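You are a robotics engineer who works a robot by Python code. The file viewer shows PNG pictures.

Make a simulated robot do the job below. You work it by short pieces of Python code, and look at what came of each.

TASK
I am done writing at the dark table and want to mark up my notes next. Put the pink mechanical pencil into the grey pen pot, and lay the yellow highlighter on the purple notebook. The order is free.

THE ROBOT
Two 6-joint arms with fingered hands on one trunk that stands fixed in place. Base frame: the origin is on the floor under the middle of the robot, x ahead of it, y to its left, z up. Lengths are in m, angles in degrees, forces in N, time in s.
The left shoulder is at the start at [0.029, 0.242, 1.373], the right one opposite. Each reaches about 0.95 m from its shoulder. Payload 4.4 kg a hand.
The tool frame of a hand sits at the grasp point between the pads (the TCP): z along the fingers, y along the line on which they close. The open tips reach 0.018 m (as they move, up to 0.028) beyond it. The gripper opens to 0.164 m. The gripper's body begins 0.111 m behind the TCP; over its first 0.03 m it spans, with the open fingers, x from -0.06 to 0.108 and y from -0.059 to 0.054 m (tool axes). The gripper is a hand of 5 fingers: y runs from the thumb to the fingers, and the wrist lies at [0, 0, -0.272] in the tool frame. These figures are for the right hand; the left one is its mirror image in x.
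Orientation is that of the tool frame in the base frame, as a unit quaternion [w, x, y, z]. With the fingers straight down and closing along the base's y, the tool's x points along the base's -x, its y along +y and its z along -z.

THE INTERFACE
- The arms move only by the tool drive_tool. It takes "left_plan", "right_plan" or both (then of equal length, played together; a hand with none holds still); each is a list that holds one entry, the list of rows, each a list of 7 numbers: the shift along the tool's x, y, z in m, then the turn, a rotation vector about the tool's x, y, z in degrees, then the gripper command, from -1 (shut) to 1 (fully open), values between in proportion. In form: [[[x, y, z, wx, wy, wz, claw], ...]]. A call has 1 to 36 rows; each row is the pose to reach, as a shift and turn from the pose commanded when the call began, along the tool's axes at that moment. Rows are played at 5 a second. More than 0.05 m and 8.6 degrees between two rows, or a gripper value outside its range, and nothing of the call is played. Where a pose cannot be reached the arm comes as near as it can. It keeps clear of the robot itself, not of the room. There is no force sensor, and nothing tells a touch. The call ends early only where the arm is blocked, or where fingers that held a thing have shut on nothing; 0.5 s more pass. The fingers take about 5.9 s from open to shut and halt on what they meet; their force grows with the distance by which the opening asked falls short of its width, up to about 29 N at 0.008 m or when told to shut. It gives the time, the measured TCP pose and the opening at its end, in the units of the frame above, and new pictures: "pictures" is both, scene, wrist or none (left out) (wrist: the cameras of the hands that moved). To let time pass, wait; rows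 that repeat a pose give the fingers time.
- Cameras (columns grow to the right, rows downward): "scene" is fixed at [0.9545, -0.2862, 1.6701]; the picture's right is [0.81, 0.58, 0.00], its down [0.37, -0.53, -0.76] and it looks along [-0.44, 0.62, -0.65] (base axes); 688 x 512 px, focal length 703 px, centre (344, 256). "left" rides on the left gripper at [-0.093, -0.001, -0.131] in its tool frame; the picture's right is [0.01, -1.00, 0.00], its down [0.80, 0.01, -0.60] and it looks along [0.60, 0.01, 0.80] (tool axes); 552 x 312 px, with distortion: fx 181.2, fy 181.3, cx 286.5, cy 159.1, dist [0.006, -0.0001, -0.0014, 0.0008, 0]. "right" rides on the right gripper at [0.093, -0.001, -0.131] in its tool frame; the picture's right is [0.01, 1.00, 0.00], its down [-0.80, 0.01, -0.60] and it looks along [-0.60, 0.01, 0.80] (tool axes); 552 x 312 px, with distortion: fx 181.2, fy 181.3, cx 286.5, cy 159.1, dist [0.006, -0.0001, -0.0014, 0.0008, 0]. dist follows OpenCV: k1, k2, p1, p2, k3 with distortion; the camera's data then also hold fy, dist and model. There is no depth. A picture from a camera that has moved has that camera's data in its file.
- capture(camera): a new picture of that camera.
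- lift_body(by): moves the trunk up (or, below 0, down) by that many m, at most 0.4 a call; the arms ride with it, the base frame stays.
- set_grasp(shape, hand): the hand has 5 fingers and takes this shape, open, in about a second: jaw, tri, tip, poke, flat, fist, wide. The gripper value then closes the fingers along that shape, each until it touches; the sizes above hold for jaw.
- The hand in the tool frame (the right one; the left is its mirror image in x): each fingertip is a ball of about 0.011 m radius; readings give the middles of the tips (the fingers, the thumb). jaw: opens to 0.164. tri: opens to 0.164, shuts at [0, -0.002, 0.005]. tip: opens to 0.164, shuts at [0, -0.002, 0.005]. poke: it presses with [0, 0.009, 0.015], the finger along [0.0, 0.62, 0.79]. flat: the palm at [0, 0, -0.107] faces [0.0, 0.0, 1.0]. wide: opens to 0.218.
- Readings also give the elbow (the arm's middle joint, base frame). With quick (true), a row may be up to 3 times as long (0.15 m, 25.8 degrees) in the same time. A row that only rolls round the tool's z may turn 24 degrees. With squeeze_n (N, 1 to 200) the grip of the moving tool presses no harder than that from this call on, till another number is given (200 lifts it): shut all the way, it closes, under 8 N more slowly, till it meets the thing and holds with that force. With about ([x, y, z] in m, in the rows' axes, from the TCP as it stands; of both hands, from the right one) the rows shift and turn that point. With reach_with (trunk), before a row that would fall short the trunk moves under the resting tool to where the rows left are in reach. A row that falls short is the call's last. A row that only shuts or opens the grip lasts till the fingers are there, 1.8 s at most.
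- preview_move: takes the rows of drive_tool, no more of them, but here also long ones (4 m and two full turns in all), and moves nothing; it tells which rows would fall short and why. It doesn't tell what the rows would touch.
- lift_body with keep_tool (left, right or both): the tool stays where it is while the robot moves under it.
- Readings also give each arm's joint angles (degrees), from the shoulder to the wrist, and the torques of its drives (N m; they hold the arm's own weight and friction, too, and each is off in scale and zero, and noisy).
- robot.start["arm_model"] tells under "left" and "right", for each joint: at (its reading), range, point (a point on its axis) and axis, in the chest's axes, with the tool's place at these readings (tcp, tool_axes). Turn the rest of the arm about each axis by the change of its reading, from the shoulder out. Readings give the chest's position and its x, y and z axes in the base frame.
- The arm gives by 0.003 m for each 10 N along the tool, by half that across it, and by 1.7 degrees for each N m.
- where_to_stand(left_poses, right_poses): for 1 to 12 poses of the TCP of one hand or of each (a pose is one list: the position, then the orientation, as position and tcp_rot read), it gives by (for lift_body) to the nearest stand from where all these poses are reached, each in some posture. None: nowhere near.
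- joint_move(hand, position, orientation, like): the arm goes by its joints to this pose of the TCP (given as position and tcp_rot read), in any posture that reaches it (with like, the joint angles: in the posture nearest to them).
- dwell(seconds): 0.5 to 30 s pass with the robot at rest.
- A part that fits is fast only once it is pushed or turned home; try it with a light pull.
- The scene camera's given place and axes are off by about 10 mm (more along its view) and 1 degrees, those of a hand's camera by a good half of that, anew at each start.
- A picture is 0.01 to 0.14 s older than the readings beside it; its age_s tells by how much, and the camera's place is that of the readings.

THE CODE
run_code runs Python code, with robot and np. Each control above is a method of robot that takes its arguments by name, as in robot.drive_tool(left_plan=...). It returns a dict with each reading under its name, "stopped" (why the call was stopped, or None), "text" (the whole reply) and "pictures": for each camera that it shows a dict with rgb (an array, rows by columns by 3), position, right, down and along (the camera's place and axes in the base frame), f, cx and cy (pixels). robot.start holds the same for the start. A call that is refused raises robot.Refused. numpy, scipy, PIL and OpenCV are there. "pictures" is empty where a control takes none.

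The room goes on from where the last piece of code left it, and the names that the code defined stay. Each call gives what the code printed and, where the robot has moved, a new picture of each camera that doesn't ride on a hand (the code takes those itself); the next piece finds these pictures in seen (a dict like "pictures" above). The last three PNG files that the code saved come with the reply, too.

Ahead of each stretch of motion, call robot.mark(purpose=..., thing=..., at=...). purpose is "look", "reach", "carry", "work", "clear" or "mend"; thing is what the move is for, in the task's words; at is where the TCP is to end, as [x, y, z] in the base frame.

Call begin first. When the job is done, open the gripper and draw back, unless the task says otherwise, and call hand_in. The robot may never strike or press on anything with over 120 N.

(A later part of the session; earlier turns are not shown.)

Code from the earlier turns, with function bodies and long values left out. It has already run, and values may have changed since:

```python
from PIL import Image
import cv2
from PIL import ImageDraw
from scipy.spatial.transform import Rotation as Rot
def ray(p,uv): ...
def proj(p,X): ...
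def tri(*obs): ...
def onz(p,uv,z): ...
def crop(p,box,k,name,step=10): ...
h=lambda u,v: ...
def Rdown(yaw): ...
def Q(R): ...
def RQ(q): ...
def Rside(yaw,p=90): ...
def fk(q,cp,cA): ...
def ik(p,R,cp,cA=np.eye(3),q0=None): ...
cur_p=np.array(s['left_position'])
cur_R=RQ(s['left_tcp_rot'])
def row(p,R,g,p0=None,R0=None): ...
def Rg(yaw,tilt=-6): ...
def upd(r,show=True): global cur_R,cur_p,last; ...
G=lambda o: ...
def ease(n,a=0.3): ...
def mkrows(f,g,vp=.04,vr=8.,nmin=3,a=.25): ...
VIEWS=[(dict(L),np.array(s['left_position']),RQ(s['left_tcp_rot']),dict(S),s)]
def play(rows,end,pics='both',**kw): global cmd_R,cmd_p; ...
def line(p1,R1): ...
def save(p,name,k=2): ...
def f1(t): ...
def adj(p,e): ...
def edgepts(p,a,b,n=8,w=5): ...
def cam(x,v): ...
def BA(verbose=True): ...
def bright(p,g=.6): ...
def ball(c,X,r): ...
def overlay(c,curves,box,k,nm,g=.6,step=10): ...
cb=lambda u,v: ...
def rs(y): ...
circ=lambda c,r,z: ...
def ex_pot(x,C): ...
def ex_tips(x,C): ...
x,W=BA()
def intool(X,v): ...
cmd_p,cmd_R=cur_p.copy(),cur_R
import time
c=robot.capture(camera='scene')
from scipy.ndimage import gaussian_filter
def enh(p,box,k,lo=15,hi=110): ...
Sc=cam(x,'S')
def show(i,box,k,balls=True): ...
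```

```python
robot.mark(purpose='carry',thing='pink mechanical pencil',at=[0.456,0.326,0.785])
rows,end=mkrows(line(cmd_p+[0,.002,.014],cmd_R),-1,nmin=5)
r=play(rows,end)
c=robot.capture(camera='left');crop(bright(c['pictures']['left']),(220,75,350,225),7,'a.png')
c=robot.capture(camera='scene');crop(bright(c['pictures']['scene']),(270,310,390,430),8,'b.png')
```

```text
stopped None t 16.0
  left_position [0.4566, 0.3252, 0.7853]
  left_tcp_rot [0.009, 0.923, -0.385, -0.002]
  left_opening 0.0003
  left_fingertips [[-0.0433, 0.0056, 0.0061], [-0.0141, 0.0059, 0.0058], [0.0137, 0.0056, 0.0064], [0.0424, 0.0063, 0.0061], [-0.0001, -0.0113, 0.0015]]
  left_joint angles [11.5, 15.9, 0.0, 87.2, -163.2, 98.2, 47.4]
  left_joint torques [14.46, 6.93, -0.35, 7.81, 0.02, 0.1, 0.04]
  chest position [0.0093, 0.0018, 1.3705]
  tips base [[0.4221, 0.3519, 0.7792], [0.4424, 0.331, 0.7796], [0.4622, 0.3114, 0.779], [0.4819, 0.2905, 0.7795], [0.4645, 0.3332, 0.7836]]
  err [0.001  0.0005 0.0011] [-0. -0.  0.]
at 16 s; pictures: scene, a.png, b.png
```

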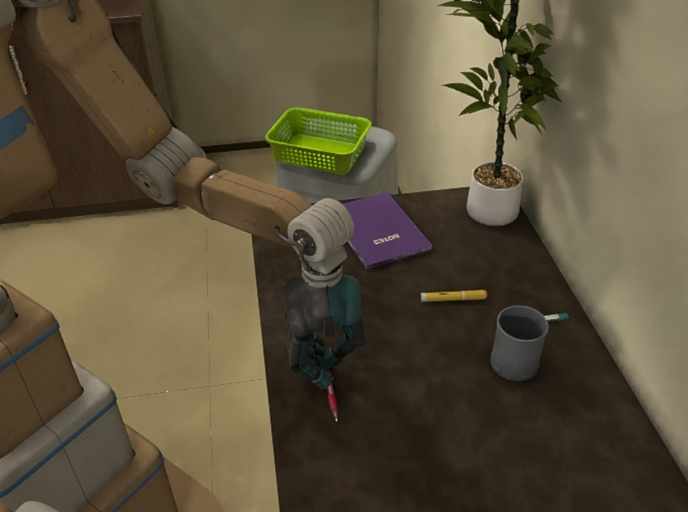

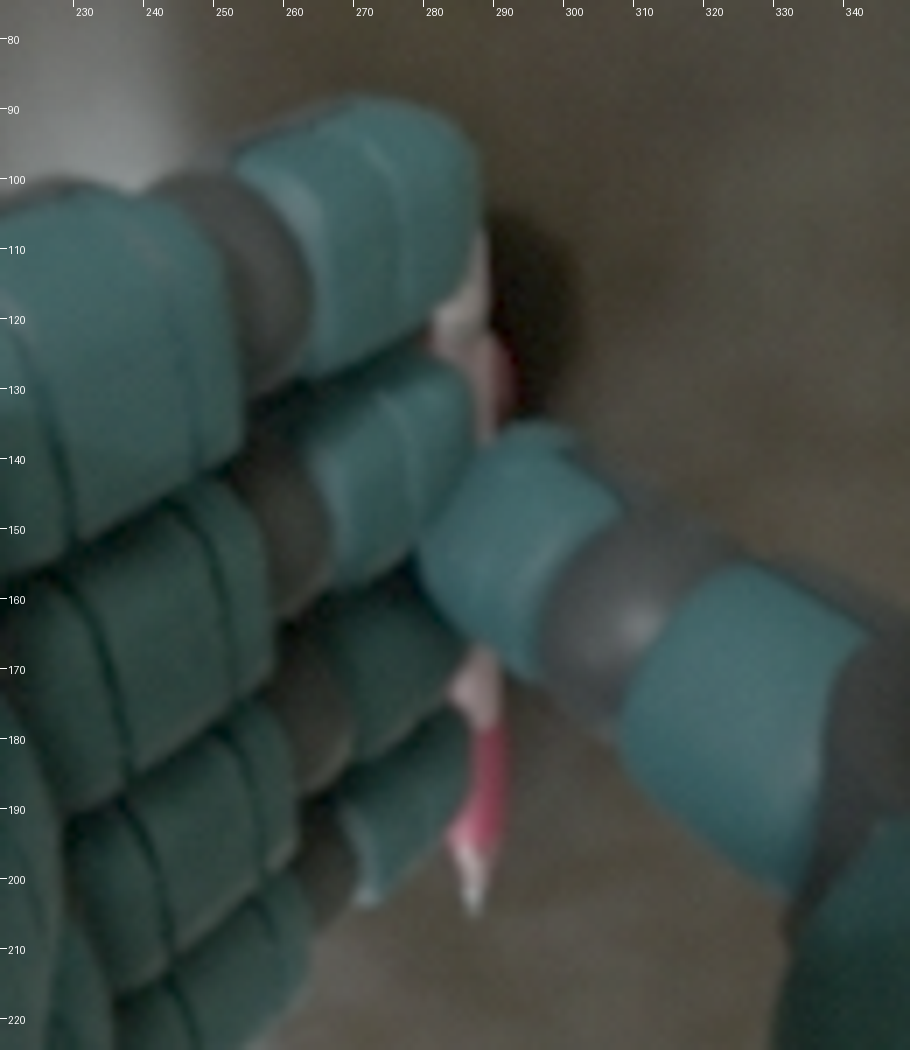

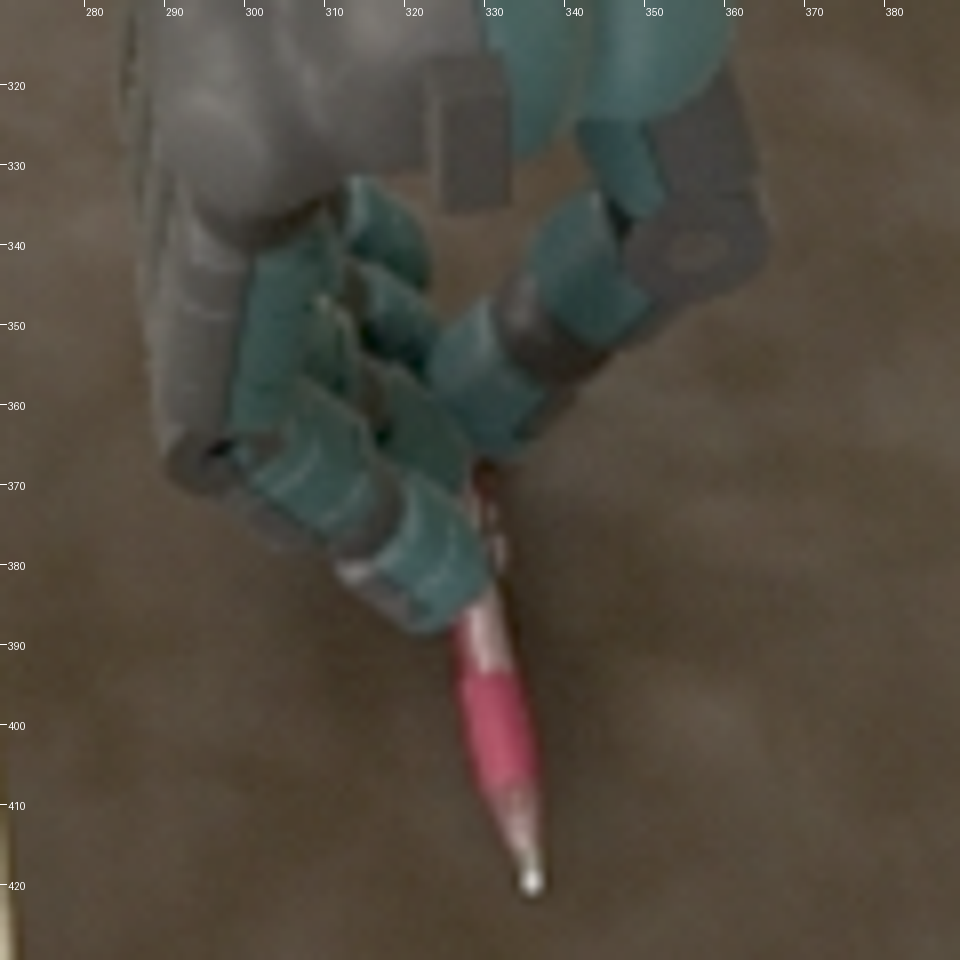

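```python
D=[]
for v in VIEWS:
    r_=v[4];p,R,_=fk(np.array(r_['left_joint angles']),np.array(r_['chest position']),r_['chest axes'])
    D.append(v[1]-p);print(v[1]-p,(v[2]*R.inv()).as_rotvec(degrees=True))
cpm=np.array(last['chest position'])+np.mean(D[3:],0);cA=last['chest axes']
for name,p in(('clip',[.46,.329,.768]),('grip',[.507,.281,.768]),('grip+5',[.542,.316,.768]),('grip+10',[.577,.351,.768]),('grip+15',[.612,.386,.768])):
    print(name)
    for dz in(0,-.1,-.13,-.16,-.19,-.22):
        out=[]
        for tl in(0,6):
            q,e,pts=ik(np.array(p),Rg(135,tl),cpm+[0,0,dz],cA,[20,20,0,80,20,-100,-130]);out.append((round(q[4]-180,1),round(-q[5],1),round(e,3),round(pts[3][2],2)))
        print('  ',dz,np.array(out).tolist())
```

```text
[ 0.0087  0.0025 -0.0056] [-0.1817  0.3435  0.0889]
[ 0.005   0.0027 -0.0037] [-0.1047  0.3479  0.0498]
[ 0.006   0.0015 -0.0056] [-0.3025  0.2814 -0.0184]
[ 0.0034  0.0004 -0.0052] [-0.2478  0.5737 -0.0892]
[ 0.0062  0.0009 -0.0039] [-0.305   0.4606 -0.1046]
[ 0.0055  0.0005 -0.0047] [-0.1844  0.4694  0.1165]
[ 0.0059  0.0013 -0.0056] [-0.1945  0.4703  0.0596]
[ 0.006   0.0002 -0.0053] [-0.2927  0.476   0.0417]
[ 0.0055  0.0005 -0.0041] [-0.2563  0.4807  0.0624]
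clip
   0 [[-164.4, 95.3, 0.0, 1.04], [-171.8, 92.6, 0.0, 1.03]]
   -0.1 [[-158.6, 110.6, 0.0, 0.95], [-166.9, 108.7, 0.0, 0.94]]
   -0.13 [[-156.0, 114.7, 0.0, 0.93], [-164.6, 113.3, 0.0, 0.92]]
   -0.16 [[-150.5, 115.0, 0.015, 0.91], [-160.4, 115.0, 0.011, 0.89]]
   -0.19 [[-143.5, 115.0, 0.029, 0.89], [-153.2, 115.0, 0.026, 0.88]]
   -0.22 [[-135.8, 115.0, 0.039, 0.88], [-144.5, 115.0, 0.039, 0.86]]
grip
   0 [[-169.5, 93.7, 0.0, 1.05], [-177.0, 91.3, 0.0, 1.04]]
   -0.1 [[-165.9, 109.8, 0.0, 0.96], [-174.3, 107.8, 0.0, 0.95]]
   -0.13 [[-164.2, 114.2, 0.0, 0.93], [-172.9, 112.5, 0.0, 0.92]]
   -0.16 [[-160.9, 115.0, 0.016, 0.91], [-170.9, 115.0, 0.009, 0.9]]
   -0.19 [[-155.8, 115.0, 0.034, 0.89], [-167.1, 115.0, 0.029, 0.87]]
   -0.22 [[-149.1, 115.0, 0.051, 0.86], [-161.0, 115.0, 0.047, 0.85]]
grip+5
   0 [[-165.2, 89.5, 0.0, 1.07], [-172.0, 87.7, 0.0, 1.06]]
   -0.1 [[-161.5, 105.5, 0.0, 0.98], [-168.7, 104.0, 0.0, 0.97]]
   -0.13 [[-159.9, 109.8, 0.0, 0.96], [-167.3, 108.5, 0.0, 0.94]]
   -0.16 [[-158.0, 113.9, 0.0, 0.93], [-165.5, 112.7, 0.0, 0.92]]
   -0.19 [[-154.7, 115.0, 0.013, 0.91], [-162.9, 115.0, 0.008, 0.9]]
   -0.22 [[-150.2, 115.0, 0.03, 0.89], [-158.5, 115.0, 0.026, 0.88]]
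grip+10
   0 [[-162.0, 83.7, 0.0, 1.11], [-168.0, 82.8, 0.0, 1.09]]
   -0.1 [[-158.7, 100.6, 0.0, 1.01], [-164.8, 99.3, 0.0, 0.99]]
   -0.13 [[-157.3, 104.8, 0.0, 0.98], [-163.4, 103.7, 0.0, 0.97]]
   -0.16 [[-155.7, 108.9, 0.0, 0.96], [-161.9, 107.8, 0.0, 0.94]]
   -0.19 [[-154.0, 112.7, 0.0, 0.94], [-160.1, 111.7, 0.0, 0.92]]
   -0.22 [[-151.6, 115.0, 0.006, 0.92], [-158.1, 115.0, 0.002, 0.9]]
grip+15
   0 [[-159.2, 72.6, 0.0, 1.17], [-164.8, 75.3, 0.0, 1.12]]
   -0.1 [[-157.2, 94.2, 0.0, 1.04], [-162.2, 93.6, 0.0, 1.02]]
   -0.13 [[-156.1, 98.8, 0.0, 1.02], [-161.1, 98.1, 0.0, 1.0]]
   -0.16 [[-154.8, 103.0, 0.0, 0.99], [-159.8, 102.2, 0.0, 0.97]]
   -0.19 [[-153.5, 106.9, 0.0, 0.97], [-158.4, 106.1, 0.0, 0.95]]
   -0.22 [[-152.1, 110.6, 0.0, 0.95], [-156.9, 109.8, 0.0, 0.93]]
at 16 s; pictures: none, as the robot has not moved
```

```python
Sc=cam(x,'S')
def cv(i):
    return adj(VIEWS[i][0],x[6:12])
print('scene gs,ge,tip',onz(Sc,(331,393.6),.7578),onz(Sc,(333.5,408),.7578),onz(Sc,(336,421.2),.7543))
print('hand',onz(cv(8),(287,205),.7543),onz(cv(7),(288.7,214),.7543),onz(cv(7),(288,187.2),.7578),onz(cv(7),(286.3,112.8),.7541))
def lean(rx,ry): return Rot.from_rotvec([rx,ry,0],degrees=True)
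for rx,ry in((-6,-4),(-7,-6),(-8,-8)):
    for dz in(0,-.07,-.135):
        q,e,pts=ik(np.array([.508,.281,.79]),lean(rx,ry)*Rg(135,0),cpm+[0,0,dz],cA,[20,20,0,80,20,-100,-130]);print(rx,ry,dz,round(q[4]-180,1),round(-q[5],1),round(e,3),q.round(0))
print(robot.preview_move(left_plan=[[row([.508,.281,.79],lean(-7,-6)*Rg(135,0),G(.016),cmd_p,cmd_R)]])['text'])
```

```text
scene gs,ge,tip [0.499  0.2893 0.7578] [0.5195 0.2683 0.7578] [0.5363 0.2519 0.7543]
hand [0.535  0.2508 0.7543] [0.5365 0.2498 0.7543] [0.4979 0.2877 0.7578] [0.436  0.3484 0.7541]
-6 -4 0 -160.1 93.2 0.0 [  17.   14.    0.   82.   20.  -93. -132.]
-6 -4 -0.07 -156.9 103.8 0.0 [  18.   16.    0.   91.   23. -104. -127.]
-6 -4 -0.135 -152.2 112.6 0.0 [  21.   20.    0.   98.   28. -113. -123.]
-7 -6 0 -158.8 91.4 0.0 [  15.   14.    0.   83.   21.  -91. -132.]
-7 -6 -0.07 -155.5 101.8 0.0 [  17.   17.    0.   93.   25. -102. -127.]
-7 -6 -0.135 -150.7 110.5 0.0 [  20.   20.    0.  100.   29. -111. -122.]
-8 -8 0 -157.4 89.4 0.0 [  14.   15.    0.   85.   23.  -89. -132.]
-8 -8 -0.07 -154.1 99.7 0.0 [  15.   18.    0.   95.   26. -100. -127.]
-8 -8 -0.135 -149.3 108.4 0.0 [  18.   21.    0.  102.   31. -108. -122.]
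every row is in reach
left fingertips at the last pose, as now bent (base frame): [[0.474, 0.308, 0.777], [0.495, 0.288, 0.781], [0.514, 0.268, 0.786], [0.534, 0.248, 0.79], [0.517, 0.291, 0.787]]
at 16 s; pictures: scene
```

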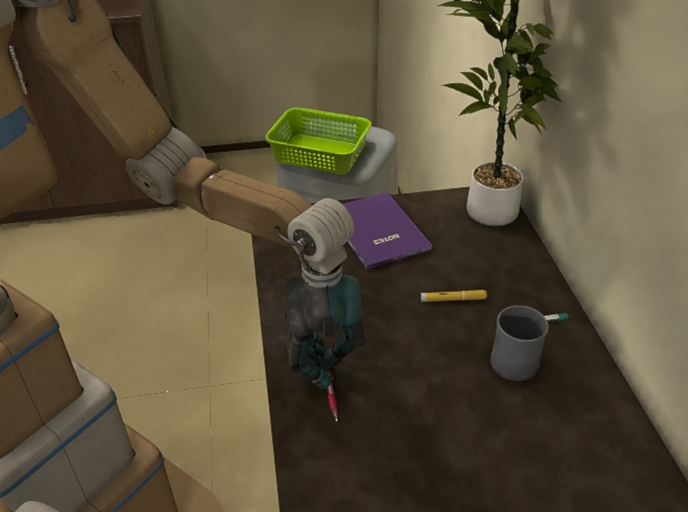

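```python
robot.mark(purpose='mend',thing='pink mechanical pencil',at=[0.508,0.279,0.769])
rows,end=mkrows(line([.508,.280,.80],lean(-6,-4.5)*Rg(135,0)),G(.016),vp=.025,nmin=5)
r=play(rows,end)
r=robot.lift_body(by=-0.13,keep_tool='left');upd(r);print(r['chest axes'],r['right_position'],r['left_elbow'])
VIEWS.append((robot.capture(camera='left')['pictures']['left'],cur_p.copy(),cur_R,robot.capture(camera='scene')['pictures']['scene'],r))
print('err',cur_p-cmd_p,(cur_R*cmd_R.inv()).as_rotvec(degrees=True))
crop(bright(VIEWS[-1][0]),(220,25,350,225),5,'a.png')
for tl in(-1,0,1,2):
    print(tl,robot.preview_move(left_plan=[[row([.508,.280,.769],Rg(135,tl),G(.016),cur_p,cur_R)]])['text'])
```

```text
stopped None t 18.2
  left_position [0.5072, 0.283, 0.7995]
  left_tcp_rot [0.03, 0.922, -0.381, 0.056]
  left_opening 0.0154
  left_fingertips [[-0.0436, 0.0193, 0.0064], [-0.0136, 0.0185, 0.0076], [0.0145, 0.0189, 0.0069], [0.0437, 0.019, 0.0074], [0.0001, -0.0218, 0.0032]]
  left_joint angles [15.8, 13.8, 0.0, 84.5, -160.5, 94.1, 49.1]
  left_joint torques [15.68, 6.52, -0.43, 7.94, 0.35, -0.26, 0.03]
  chest position [0.0107, 0.0002, 1.3698]
  tips base [[0.4634, 0.2992, 0.7879], [0.4852, 0.2787, 0.7905], [0.5046, 0.2588, 0.7947], [0.5251, 0.2383, 0.7979], [0.5229, 0.298, 0.7961]]
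  err [-0.0008  0.003  -0.0005] [ 0.36 -0.11  0.12]
stopped None t 20.7
  left_position [0.5078, 0.2824, 0.8003]
  left_tcp_rot [0.031, 0.922, -0.381, 0.057]
  left_opening 0.0154
  left_fingertips [[-0.0436, 0.0193, 0.0064], [-0.0136, 0.0185, 0.0076], [0.0145, 0.0189, 0.0069], [0.0437, 0.019, 0.0074], [0.0001, -0.0218, 0.0032]]
  left_joint angles [21.0, 20.2, 0.0, 101.2, -151.9, 113.0, 58.3]
  left_joint torques [17.13, 6.81, -0.27, 6.7, 0.14, -0.28, 0.01]
  chest position [0.0148, -0.0004, 1.2414]
  tips base [[0.464, 0.2986, 0.7886], [0.4858, 0.2781, 0.7913], [0.5052, 0.2582, 0.7956], [0.5257, 0.2376, 0.7989], [0.5235, 0.2974, 0.7968]]
[[0.9996, 0.0, -0.0284], [0.0, 1.0, -0.0006], [0.0284, 0.0006, 0.9996]] [0.6617, -0.2431, 0.8309] [0.1826, 0.3532, 0.9413]
err [-0.0002  0.0024  0.0003] [ 0.2086 -0.174   0.1134]
-1 every row is in reach
left fingertips at the last pose, as now bent (base frame): [[0.464, 0.297, 0.762], [0.484, 0.276, 0.762], [0.504, 0.256, 0.762], [0.525, 0.236, 0.762], [0.523, 0.295, 0.765]]
0 every row is in reach
left fingertips at the last pose, as now bent (base frame): [[0.464, 0.297, 0.761], [0.485, 0.276, 0.761], [0.504, 0.256, 0.761], [0.525, 0.236, 0.761], [0.523, 0.295, 0.765]]
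1 every row is in reach
left fingertips at the last pose, as now bent (base frame): [[0.464, 0.297, 0.761], [0.485, 0.276, 0.761], [0.504, 0.256, 0.761], [0.525, 0.236, 0.761], [0.524, 0.295, 0.766]]
2 left hand would fall short: row 1 (row 1: joint 4, 5 at its end (1 is at the shoulder); short by 0.006 m and 2.0 degrees; another posture of the arm reaches the last pose; with reach_with the robot looks for a place from which the rows are in reach)
left fingertips at the last pose, as now bent (base frame): [[0.464, 0.297, 0.761], [0.485, 0.276, 0.761], [0.504, 0.257, 0.761], [0.525, 0.236, 0.761], [0.524, 0.295, 0.766]]
at 21 s; pictures: scene, a.png
```

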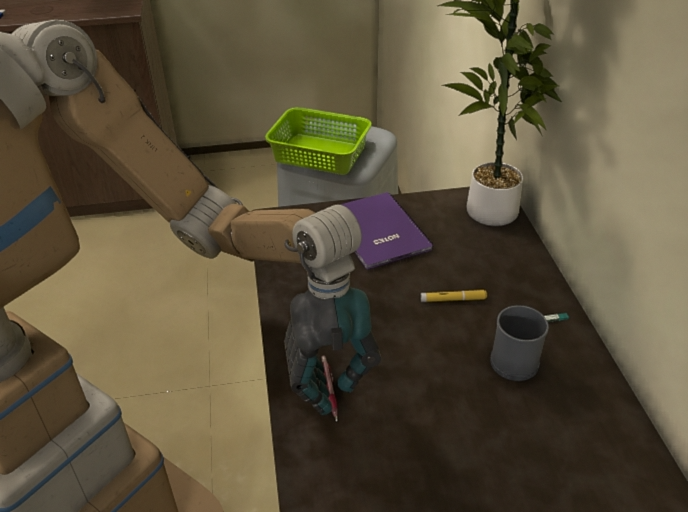

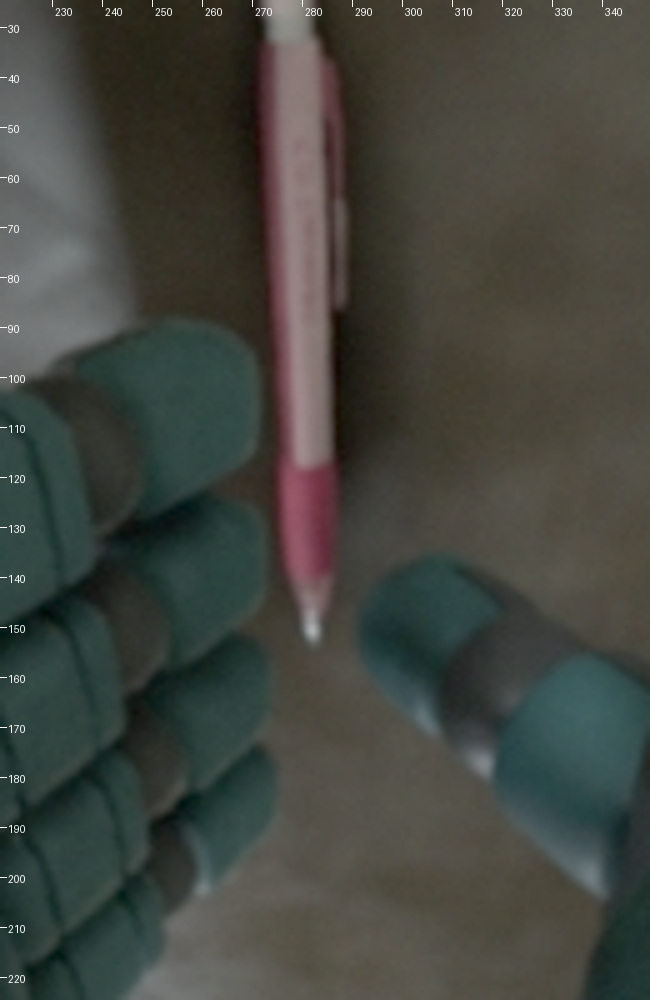

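```python
c=cv(len(VIEWS)-1)
gs=onz(c,(281.2,117.8),.758);ge=onz(c,(281.6,140),.758);tp=onz(c,(282,153.5),.7545);bt=onz(c,(277.5,33),.756)
print(gs,ge,tp,bt)
u=tp-bt;u[2]=0;u/=np.linalg.norm(u);yawp=np.degrees(np.arctan2(-u[1],-u[0]));print(yawp)
cmd_p=(cur_p+VIEWS[-2][1])/2;cmd_R=cur_R
gp=gs+u*.014;gp[2]=.7685;print(gp)
fl=line(gp,Rg(yawp,.5))
def f2(t): return fl(t)[0],fl(min(1,t*1.1))[1]
rows,end=mkrows(fl,G(.016),vp=.007,nmin=5)
txt=robot.preview_move(left_plan=[rows])['text'];print(txt)
if 'every row' in txt:
    r=play(rows,end)
    crop(bright(VIEWS[-1][0]),(220,55,350,205),7,'a.png');crop(bright(VIEWS[-1][3]),(270,320,390,440),8,'b.png')
```

```text
[0.4986 0.2878 0.758 ] [0.5187 0.2674 0.758 ] [0.5354 0.2504 0.7545] [0.4475 0.3373 0.756 ]
135.3221982851846
[0.5086 0.2779 0.7685]
every row is in reach
left fingertips at the last pose, as now bent (base frame): [[0.465, 0.294, 0.761], [0.485, 0.274, 0.761], [0.505, 0.254, 0.761], [0.526, 0.234, 0.761], [0.524, 0.293, 0.766]]
stopped None t 22.4
  left_position [0.508, 0.2767, 0.7703]
  left_tcp_rot [0.002, 0.924, -0.383, 0.004]
  left_opening 0.0153
  left_fingertips [[-0.0436, 0.0193, 0.0064], [-0.0136, 0.0185, 0.0076], [0.0145, 0.0189, 0.0069], [0.0437, 0.019, 0.0074], [0.0001, -0.0218, 0.0032]]
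  left_joint angles [23.0, 14.1, 0.0, 94.6, -163.7, 114.4, 53.6]
  left_joint torques [16.24, 5.35, -0.68, 6.2, -0.15, 0.09, -0.05]
  chest position [0.0144, -0.0008, 1.2414]
  tips base [[0.4636, 0.2939, 0.7635], [0.4853, 0.2732, 0.7626], [0.5049, 0.253, 0.7635], [0.5255, 0.2323, 0.7633], [0.5235, 0.292, 0.7671]]
  err [-0.0006 -0.0012  0.0018] [-0.74  0.02 -0.35]
at 22 s; pictures: scene, a.png, b.png
```

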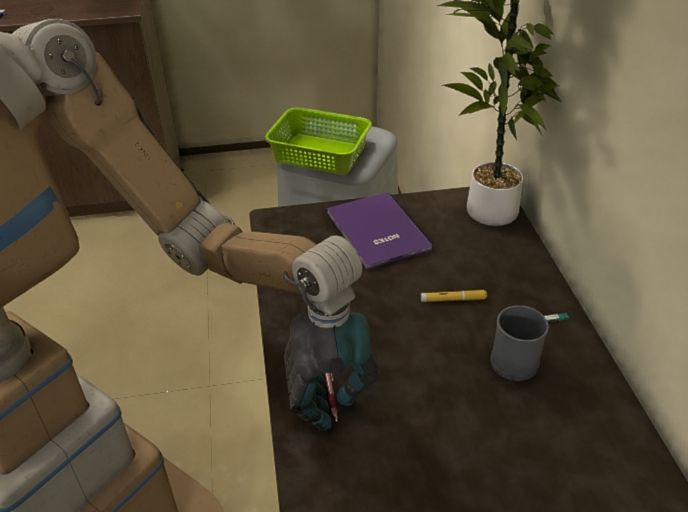

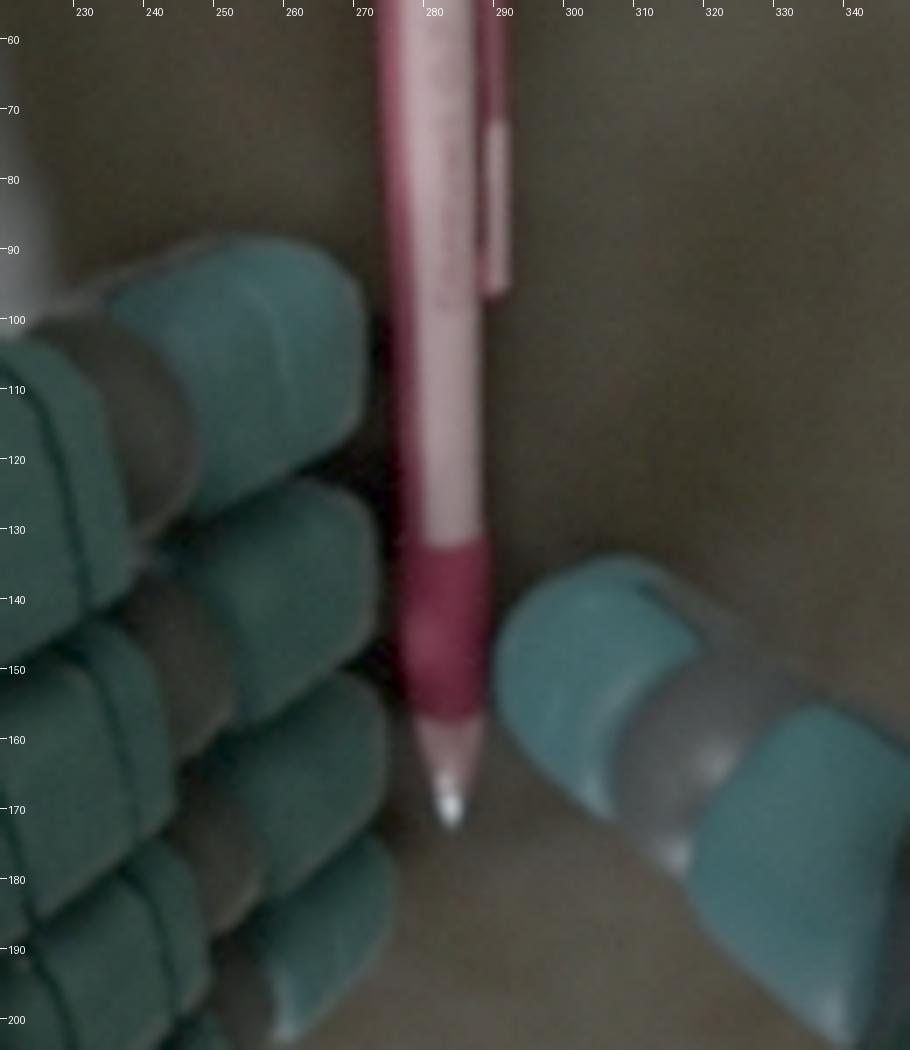

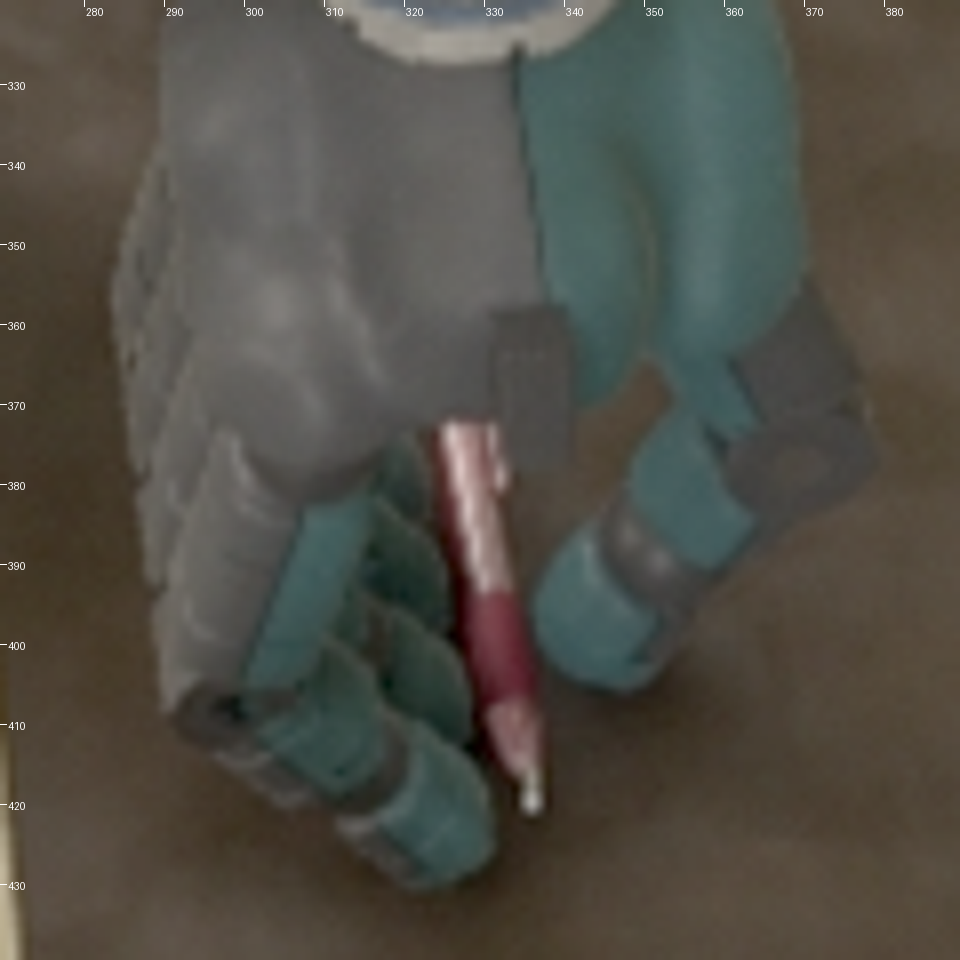

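```python
rows,end=mkrows(line(cmd_p+[0,0,-.0025],cmd_R),G(.016),nmin=2)
r=play(rows,end)
crop(bright(VIEWS[-1][0]),(220,55,350,205),7,'a.png');crop(bright(VIEWS[-1][3]),(270,320,390,440),8,'b.png')
def shift(a,b,box):
    g=lambda p:cv2.GaussianBlur(p['rgb'].astype(np.float32).mean(2),(0,0),.8)
    A=g(a)[box[1]:box[3],box[0]:box[2]];Wm=np.array([[1,0,box[0]],[0,1,box[1]]],np.float32)
    _,Wm=cv2.findTransformECC(A,g(b),Wm,cv2.MOTION_TRANSLATION,(3,100,1e-6),None,1);return Wm[:,2]-box[:2]
print('wrist px',shift(VIEWS[-2][3],VIEWS[-1][3],(290,235,370,335)),'little',shift(VIEWS[-2][3],VIEWS[-1][3],(290,402,329,434)),'thumb',shift(VIEWS[-2][3],VIEWS[-1][3],(339,380,368,410)))
print('3->4 wrist',shift(VIEWS[3][3],VIEWS[4][3],(295,235,345,300)),'4->6',shift(VIEWS[4][3],VIEWS[6][3],(295,235,345,300)),'7->8',shift(VIEWS[7][3],VIEWS[8][3],(295,235,345,300)))
print(proj(Sc,[.508,.277,1.02])-proj(Sc,[.508,.277,1.021]),proj(Sc,[.508,.277,.77])-proj(Sc,[.508,.277,.771]))
```

```text
stopped None t 23.3
  left_position [0.5093, 0.2784, 0.7707]
  left_tcp_rot [0.001, 0.924, -0.383, 0.002]
  left_opening 0.015
  left_fingertips [[-0.0436, 0.0193, 0.0064], [-0.0136, 0.0185, 0.0076], [0.0145, 0.0189, 0.0069], [0.0437, 0.019, 0.0074], [-0.0002, -0.021, 0.0038]]
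  left_joint angles [23.3, 14.1, 0.0, 94.2, -164.0, 114.4, 53.5]
  left_joint torques [14.22, 5.19, -0.46, 5.35, 0.04, -0.47, -0.08]
  chest position [0.0144, -0.0004, 1.2411]
  tips base [[0.4649, 0.2956, 0.7641], [0.4866, 0.2749, 0.763], [0.5062, 0.2548, 0.7639], [0.5268, 0.234, 0.7635], [0.524, 0.2934, 0.7669]]
  err [0.0007 0.0005 0.0047] [-0.55  0.18 -0.35]
wrist px [0.2609 0.7436] little [0.3289 0.3481] thumb [0.0739 0.1253]
3->4 wrist [0.8626 3.0378] 4->6 [-0.6237 -1.2404] 7->8 [ 1.1318 -7.5666]
[0.0201 0.5348] [0.0148 0.3925]
at 23 s; pictures: scene, a.png, b.png
```

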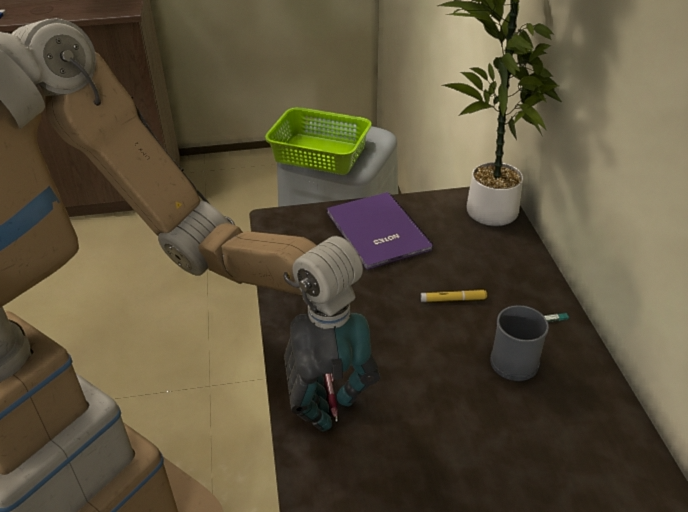

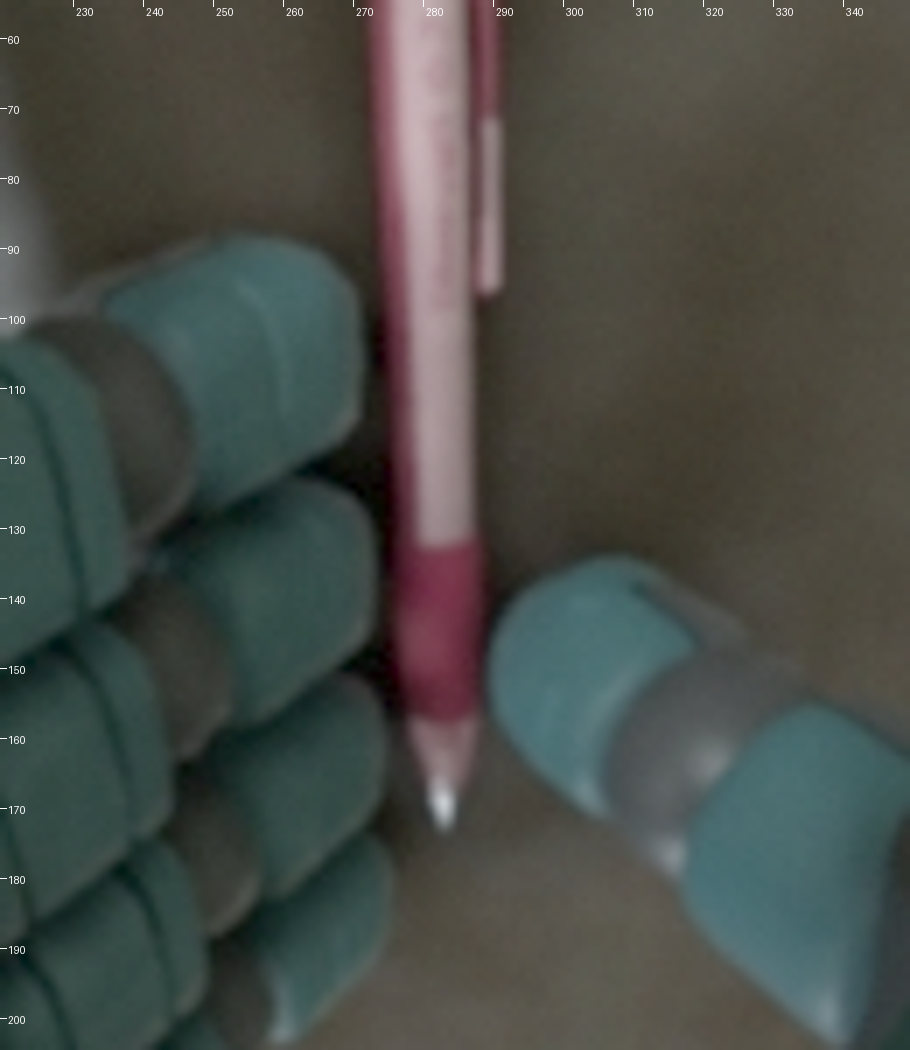

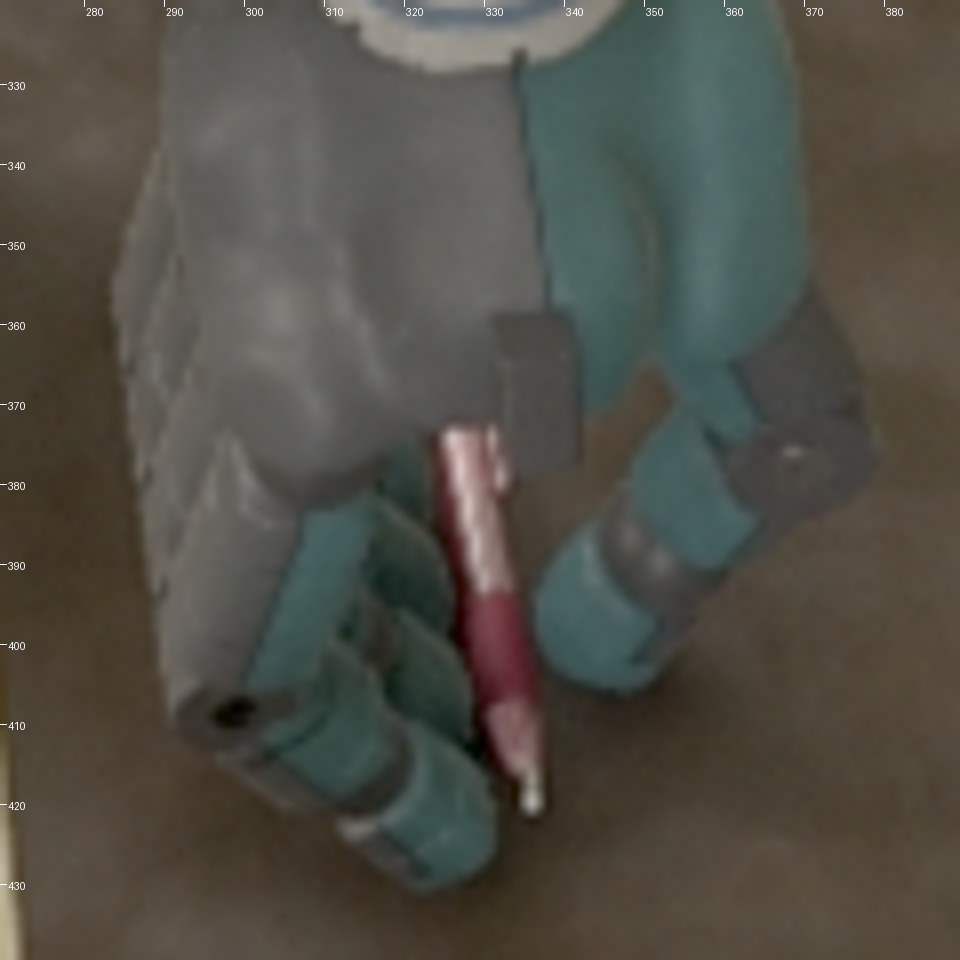

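```python
r=play([[0,0,0,0,0,0,-1.]]*4,(cmd_p,cmd_R),squeeze_n=12)
time.sleep(1)
def look(hb=(220,55,350,205),sb=(270,320,390,440),k1=7,k2=8):
    global CL,CS
    CL=robot.capture(camera='left')['pictures']['left'];crop(bright(CL),hb,k1,'a.png')
    CS=robot.capture(camera='scene')['pictures']['scene'];crop(bright(CS),sb,k2,'b.png')
look()
print(robot.preview_move(left_plan=[[[0,0,0,0,0,0,-1]]])['text'])
```

```text
stopped None t 25.0
  left_position [0.51, 0.2786, 0.7702]
  left_tcp_rot [-0.001, 0.923, -0.384, 0.004]
  left_opening 0.0017
  left_fingertips [[-0.0424, 0.0097, 0.007], [-0.0139, 0.0105, 0.0061], [0.0141, 0.0105, 0.0061], [0.0434, 0.0098, 0.0064], [0.0007, -0.0165, 0.0028]]
  left_joint angles [23.1, 14.1, 0.0, 94.4, -164.1, 114.1, 53.4]
  left_joint torques [13.63, 4.32, -0.48, 4.81, 0.62, 0.53, 0.07]
  chest position [0.0132, 0.0006, 1.241]
  tips base [[0.4733, 0.3018, 0.7629], [0.4928, 0.2811, 0.764], [0.5125, 0.2612, 0.7641], [0.5337, 0.2409, 0.764], [0.5222, 0.2897, 0.7675]]
  err [0.0014 0.0007 0.0042] [-0.42 -0.11 -0.5 ]
every row is in reach
left fingertips at the last pose, as now bent (base frame): [[0.471, 0.301, 0.76], [0.492, 0.28, 0.76], [0.512, 0.26, 0.76], [0.532, 0.24, 0.76], [0.52, 0.289, 0.763]]
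at 25 s; pictures: scene, a.png, b.png
```

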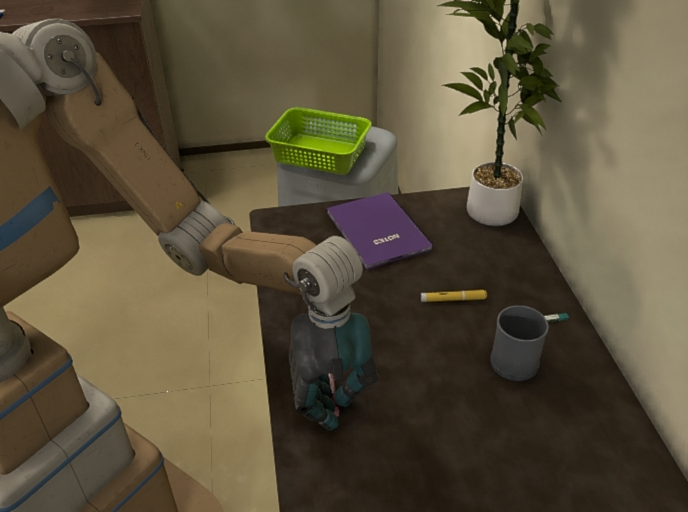

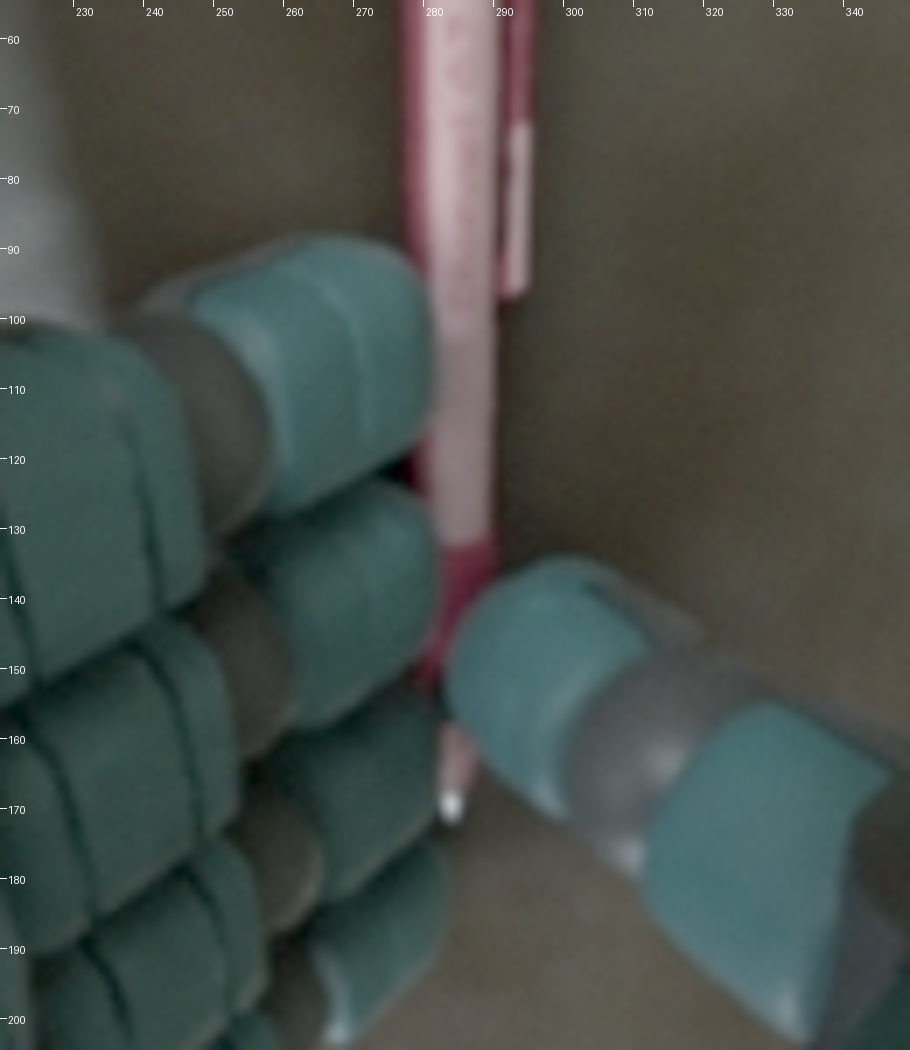

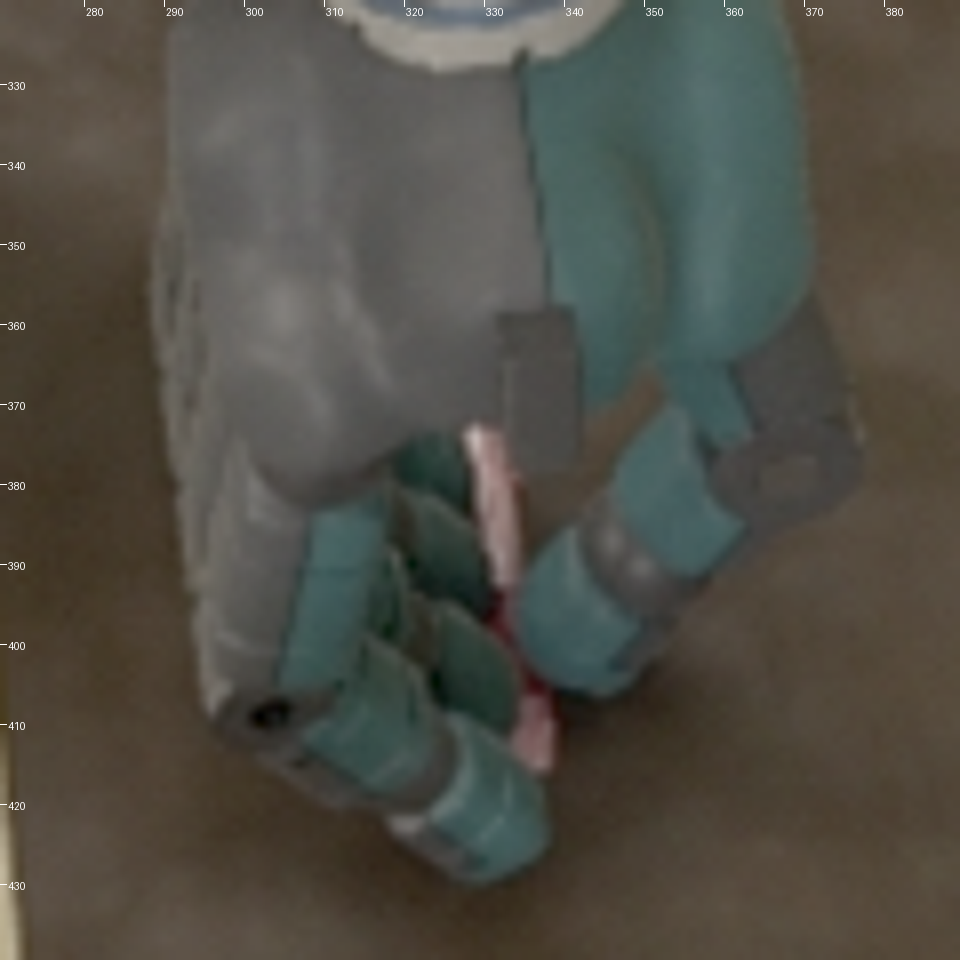

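```python
robot.mark(purpose='carry',thing='pink mechanical pencil',at=[0.509,0.279,0.785])
GP,GR=cmd_p.copy(),cmd_R
rows,end=mkrows(line(cmd_p+[.001,.001,.017],lean(0,-3)*cmd_R),-1,nmin=7)
txt=robot.preview_move(left_plan=[rows])['text'];print(txt)
if 'every row' in txt:
    r=play(rows,end);look()
```

```text
every row is in reach
left fingertips at the last pose, as now bent (base frame): [[0.473, 0.302, 0.775], [0.493, 0.281, 0.776], [0.513, 0.261, 0.777], [0.534, 0.241, 0.778], [0.521, 0.29, 0.781]]
stopped stopped in row 7 (left hand): the held thing left the tool; the commanded pose is now the measured one t 27.0
  left_position [0.5088, 0.2803, 0.7836]
  left_tcp_rot [-0.01, 0.925, -0.38, 0.023]
  left_opening 0.0001
  left_fingertips [[-0.0434, 0.0084, 0.0059], [-0.0139, 0.008, 0.0063], [0.014, 0.0084, 0.0056], [0.0427, 0.0078, 0.0059], [0.0001, -0.0123, 0.0019]]
  left_joint angles [21.9, 14.5, 0.0, 98.6, -164.0, 114.6, 54.3]
  left_joint torques [17.13, 5.51, -0.54, 7.42, 0.04, -0.05, 0.06]
  chest position [0.0137, 0.0009, 1.241]
  tips base [[0.4724, 0.3048, 0.7759], [0.4936, 0.2844, 0.7765], [0.5131, 0.2645, 0.7782], [0.534, 0.2447, 0.7789], [0.5176, 0.289, 0.7821]]
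  err [-0.0008  0.0014  0.0006] [-0.3   0.48 -0.01]
time_s: 27.0
left_position: [0.5088, 0.2803, 0.7836]
left_tcp_rot: [-0.01, 0.925, -0.38, 0.023]
left_opening: 0.0001
left_shape: tri
left_fingertips: [[-0.0434, 0.0084, 0.0059], [-0.0139, 0.008, 0.0063], [0.014, 0.0084, 0.0056], [0.0427, 0.0078, 0.0059], [0.0001, -0.0123, 0.0019]]
left_joint angles: [21.9, 14.5, 0.0, 98.6, -164.0, 114.6, 54.3]
left_joint torques: [17.13, 5.51, -0.54, 7.42, 0.04, -0.05, 0.06]
left_elbow: [0.1872, 0.32, 0.9306]
right_position: [0.6619, -0.2427, 0.8307]
right_tcp_rot: [-0.001, -0.001, 1.0, -0.001]
right_opening: 0.1639
right_shape: jaw
right_fingertips: [[0.0432, 0.0936, 0.0076], [0.0132, 0.093, 0.0075], [-0.0142, 0.0937, 0.0073], [-0.0433, 0.0925, 0.0075], [-0.0001, -0.0965, 0.0042]]
right_joint angles: [51.6, 13.5, 0.0, 56.6, 15.2, -105.3, -82.5]
right_joint torques: [35.46, 6.13, 0.29, 11.92, 0.28, -0.1, -0.36]
right_elbow: [0.3338, -0.2762, 1.0492]
left joints allow a turn about the tool's z of: [220.0, -110.0]
trunk travel left (down, up): [-0.494, 0.248]
chest position: [0.0137, 0.0009, 1.241]
chest axes: [[0.9996, 0.0, -0.0284], [0.0, 1.0, -0.0004], [0.0284, 0.0004, 0.9996]]
stopped in row 7 (left hand): the held thing left the tool; the commanded pose is now the measured one
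at 27 s; pictures: scene, a.png, b.png
```

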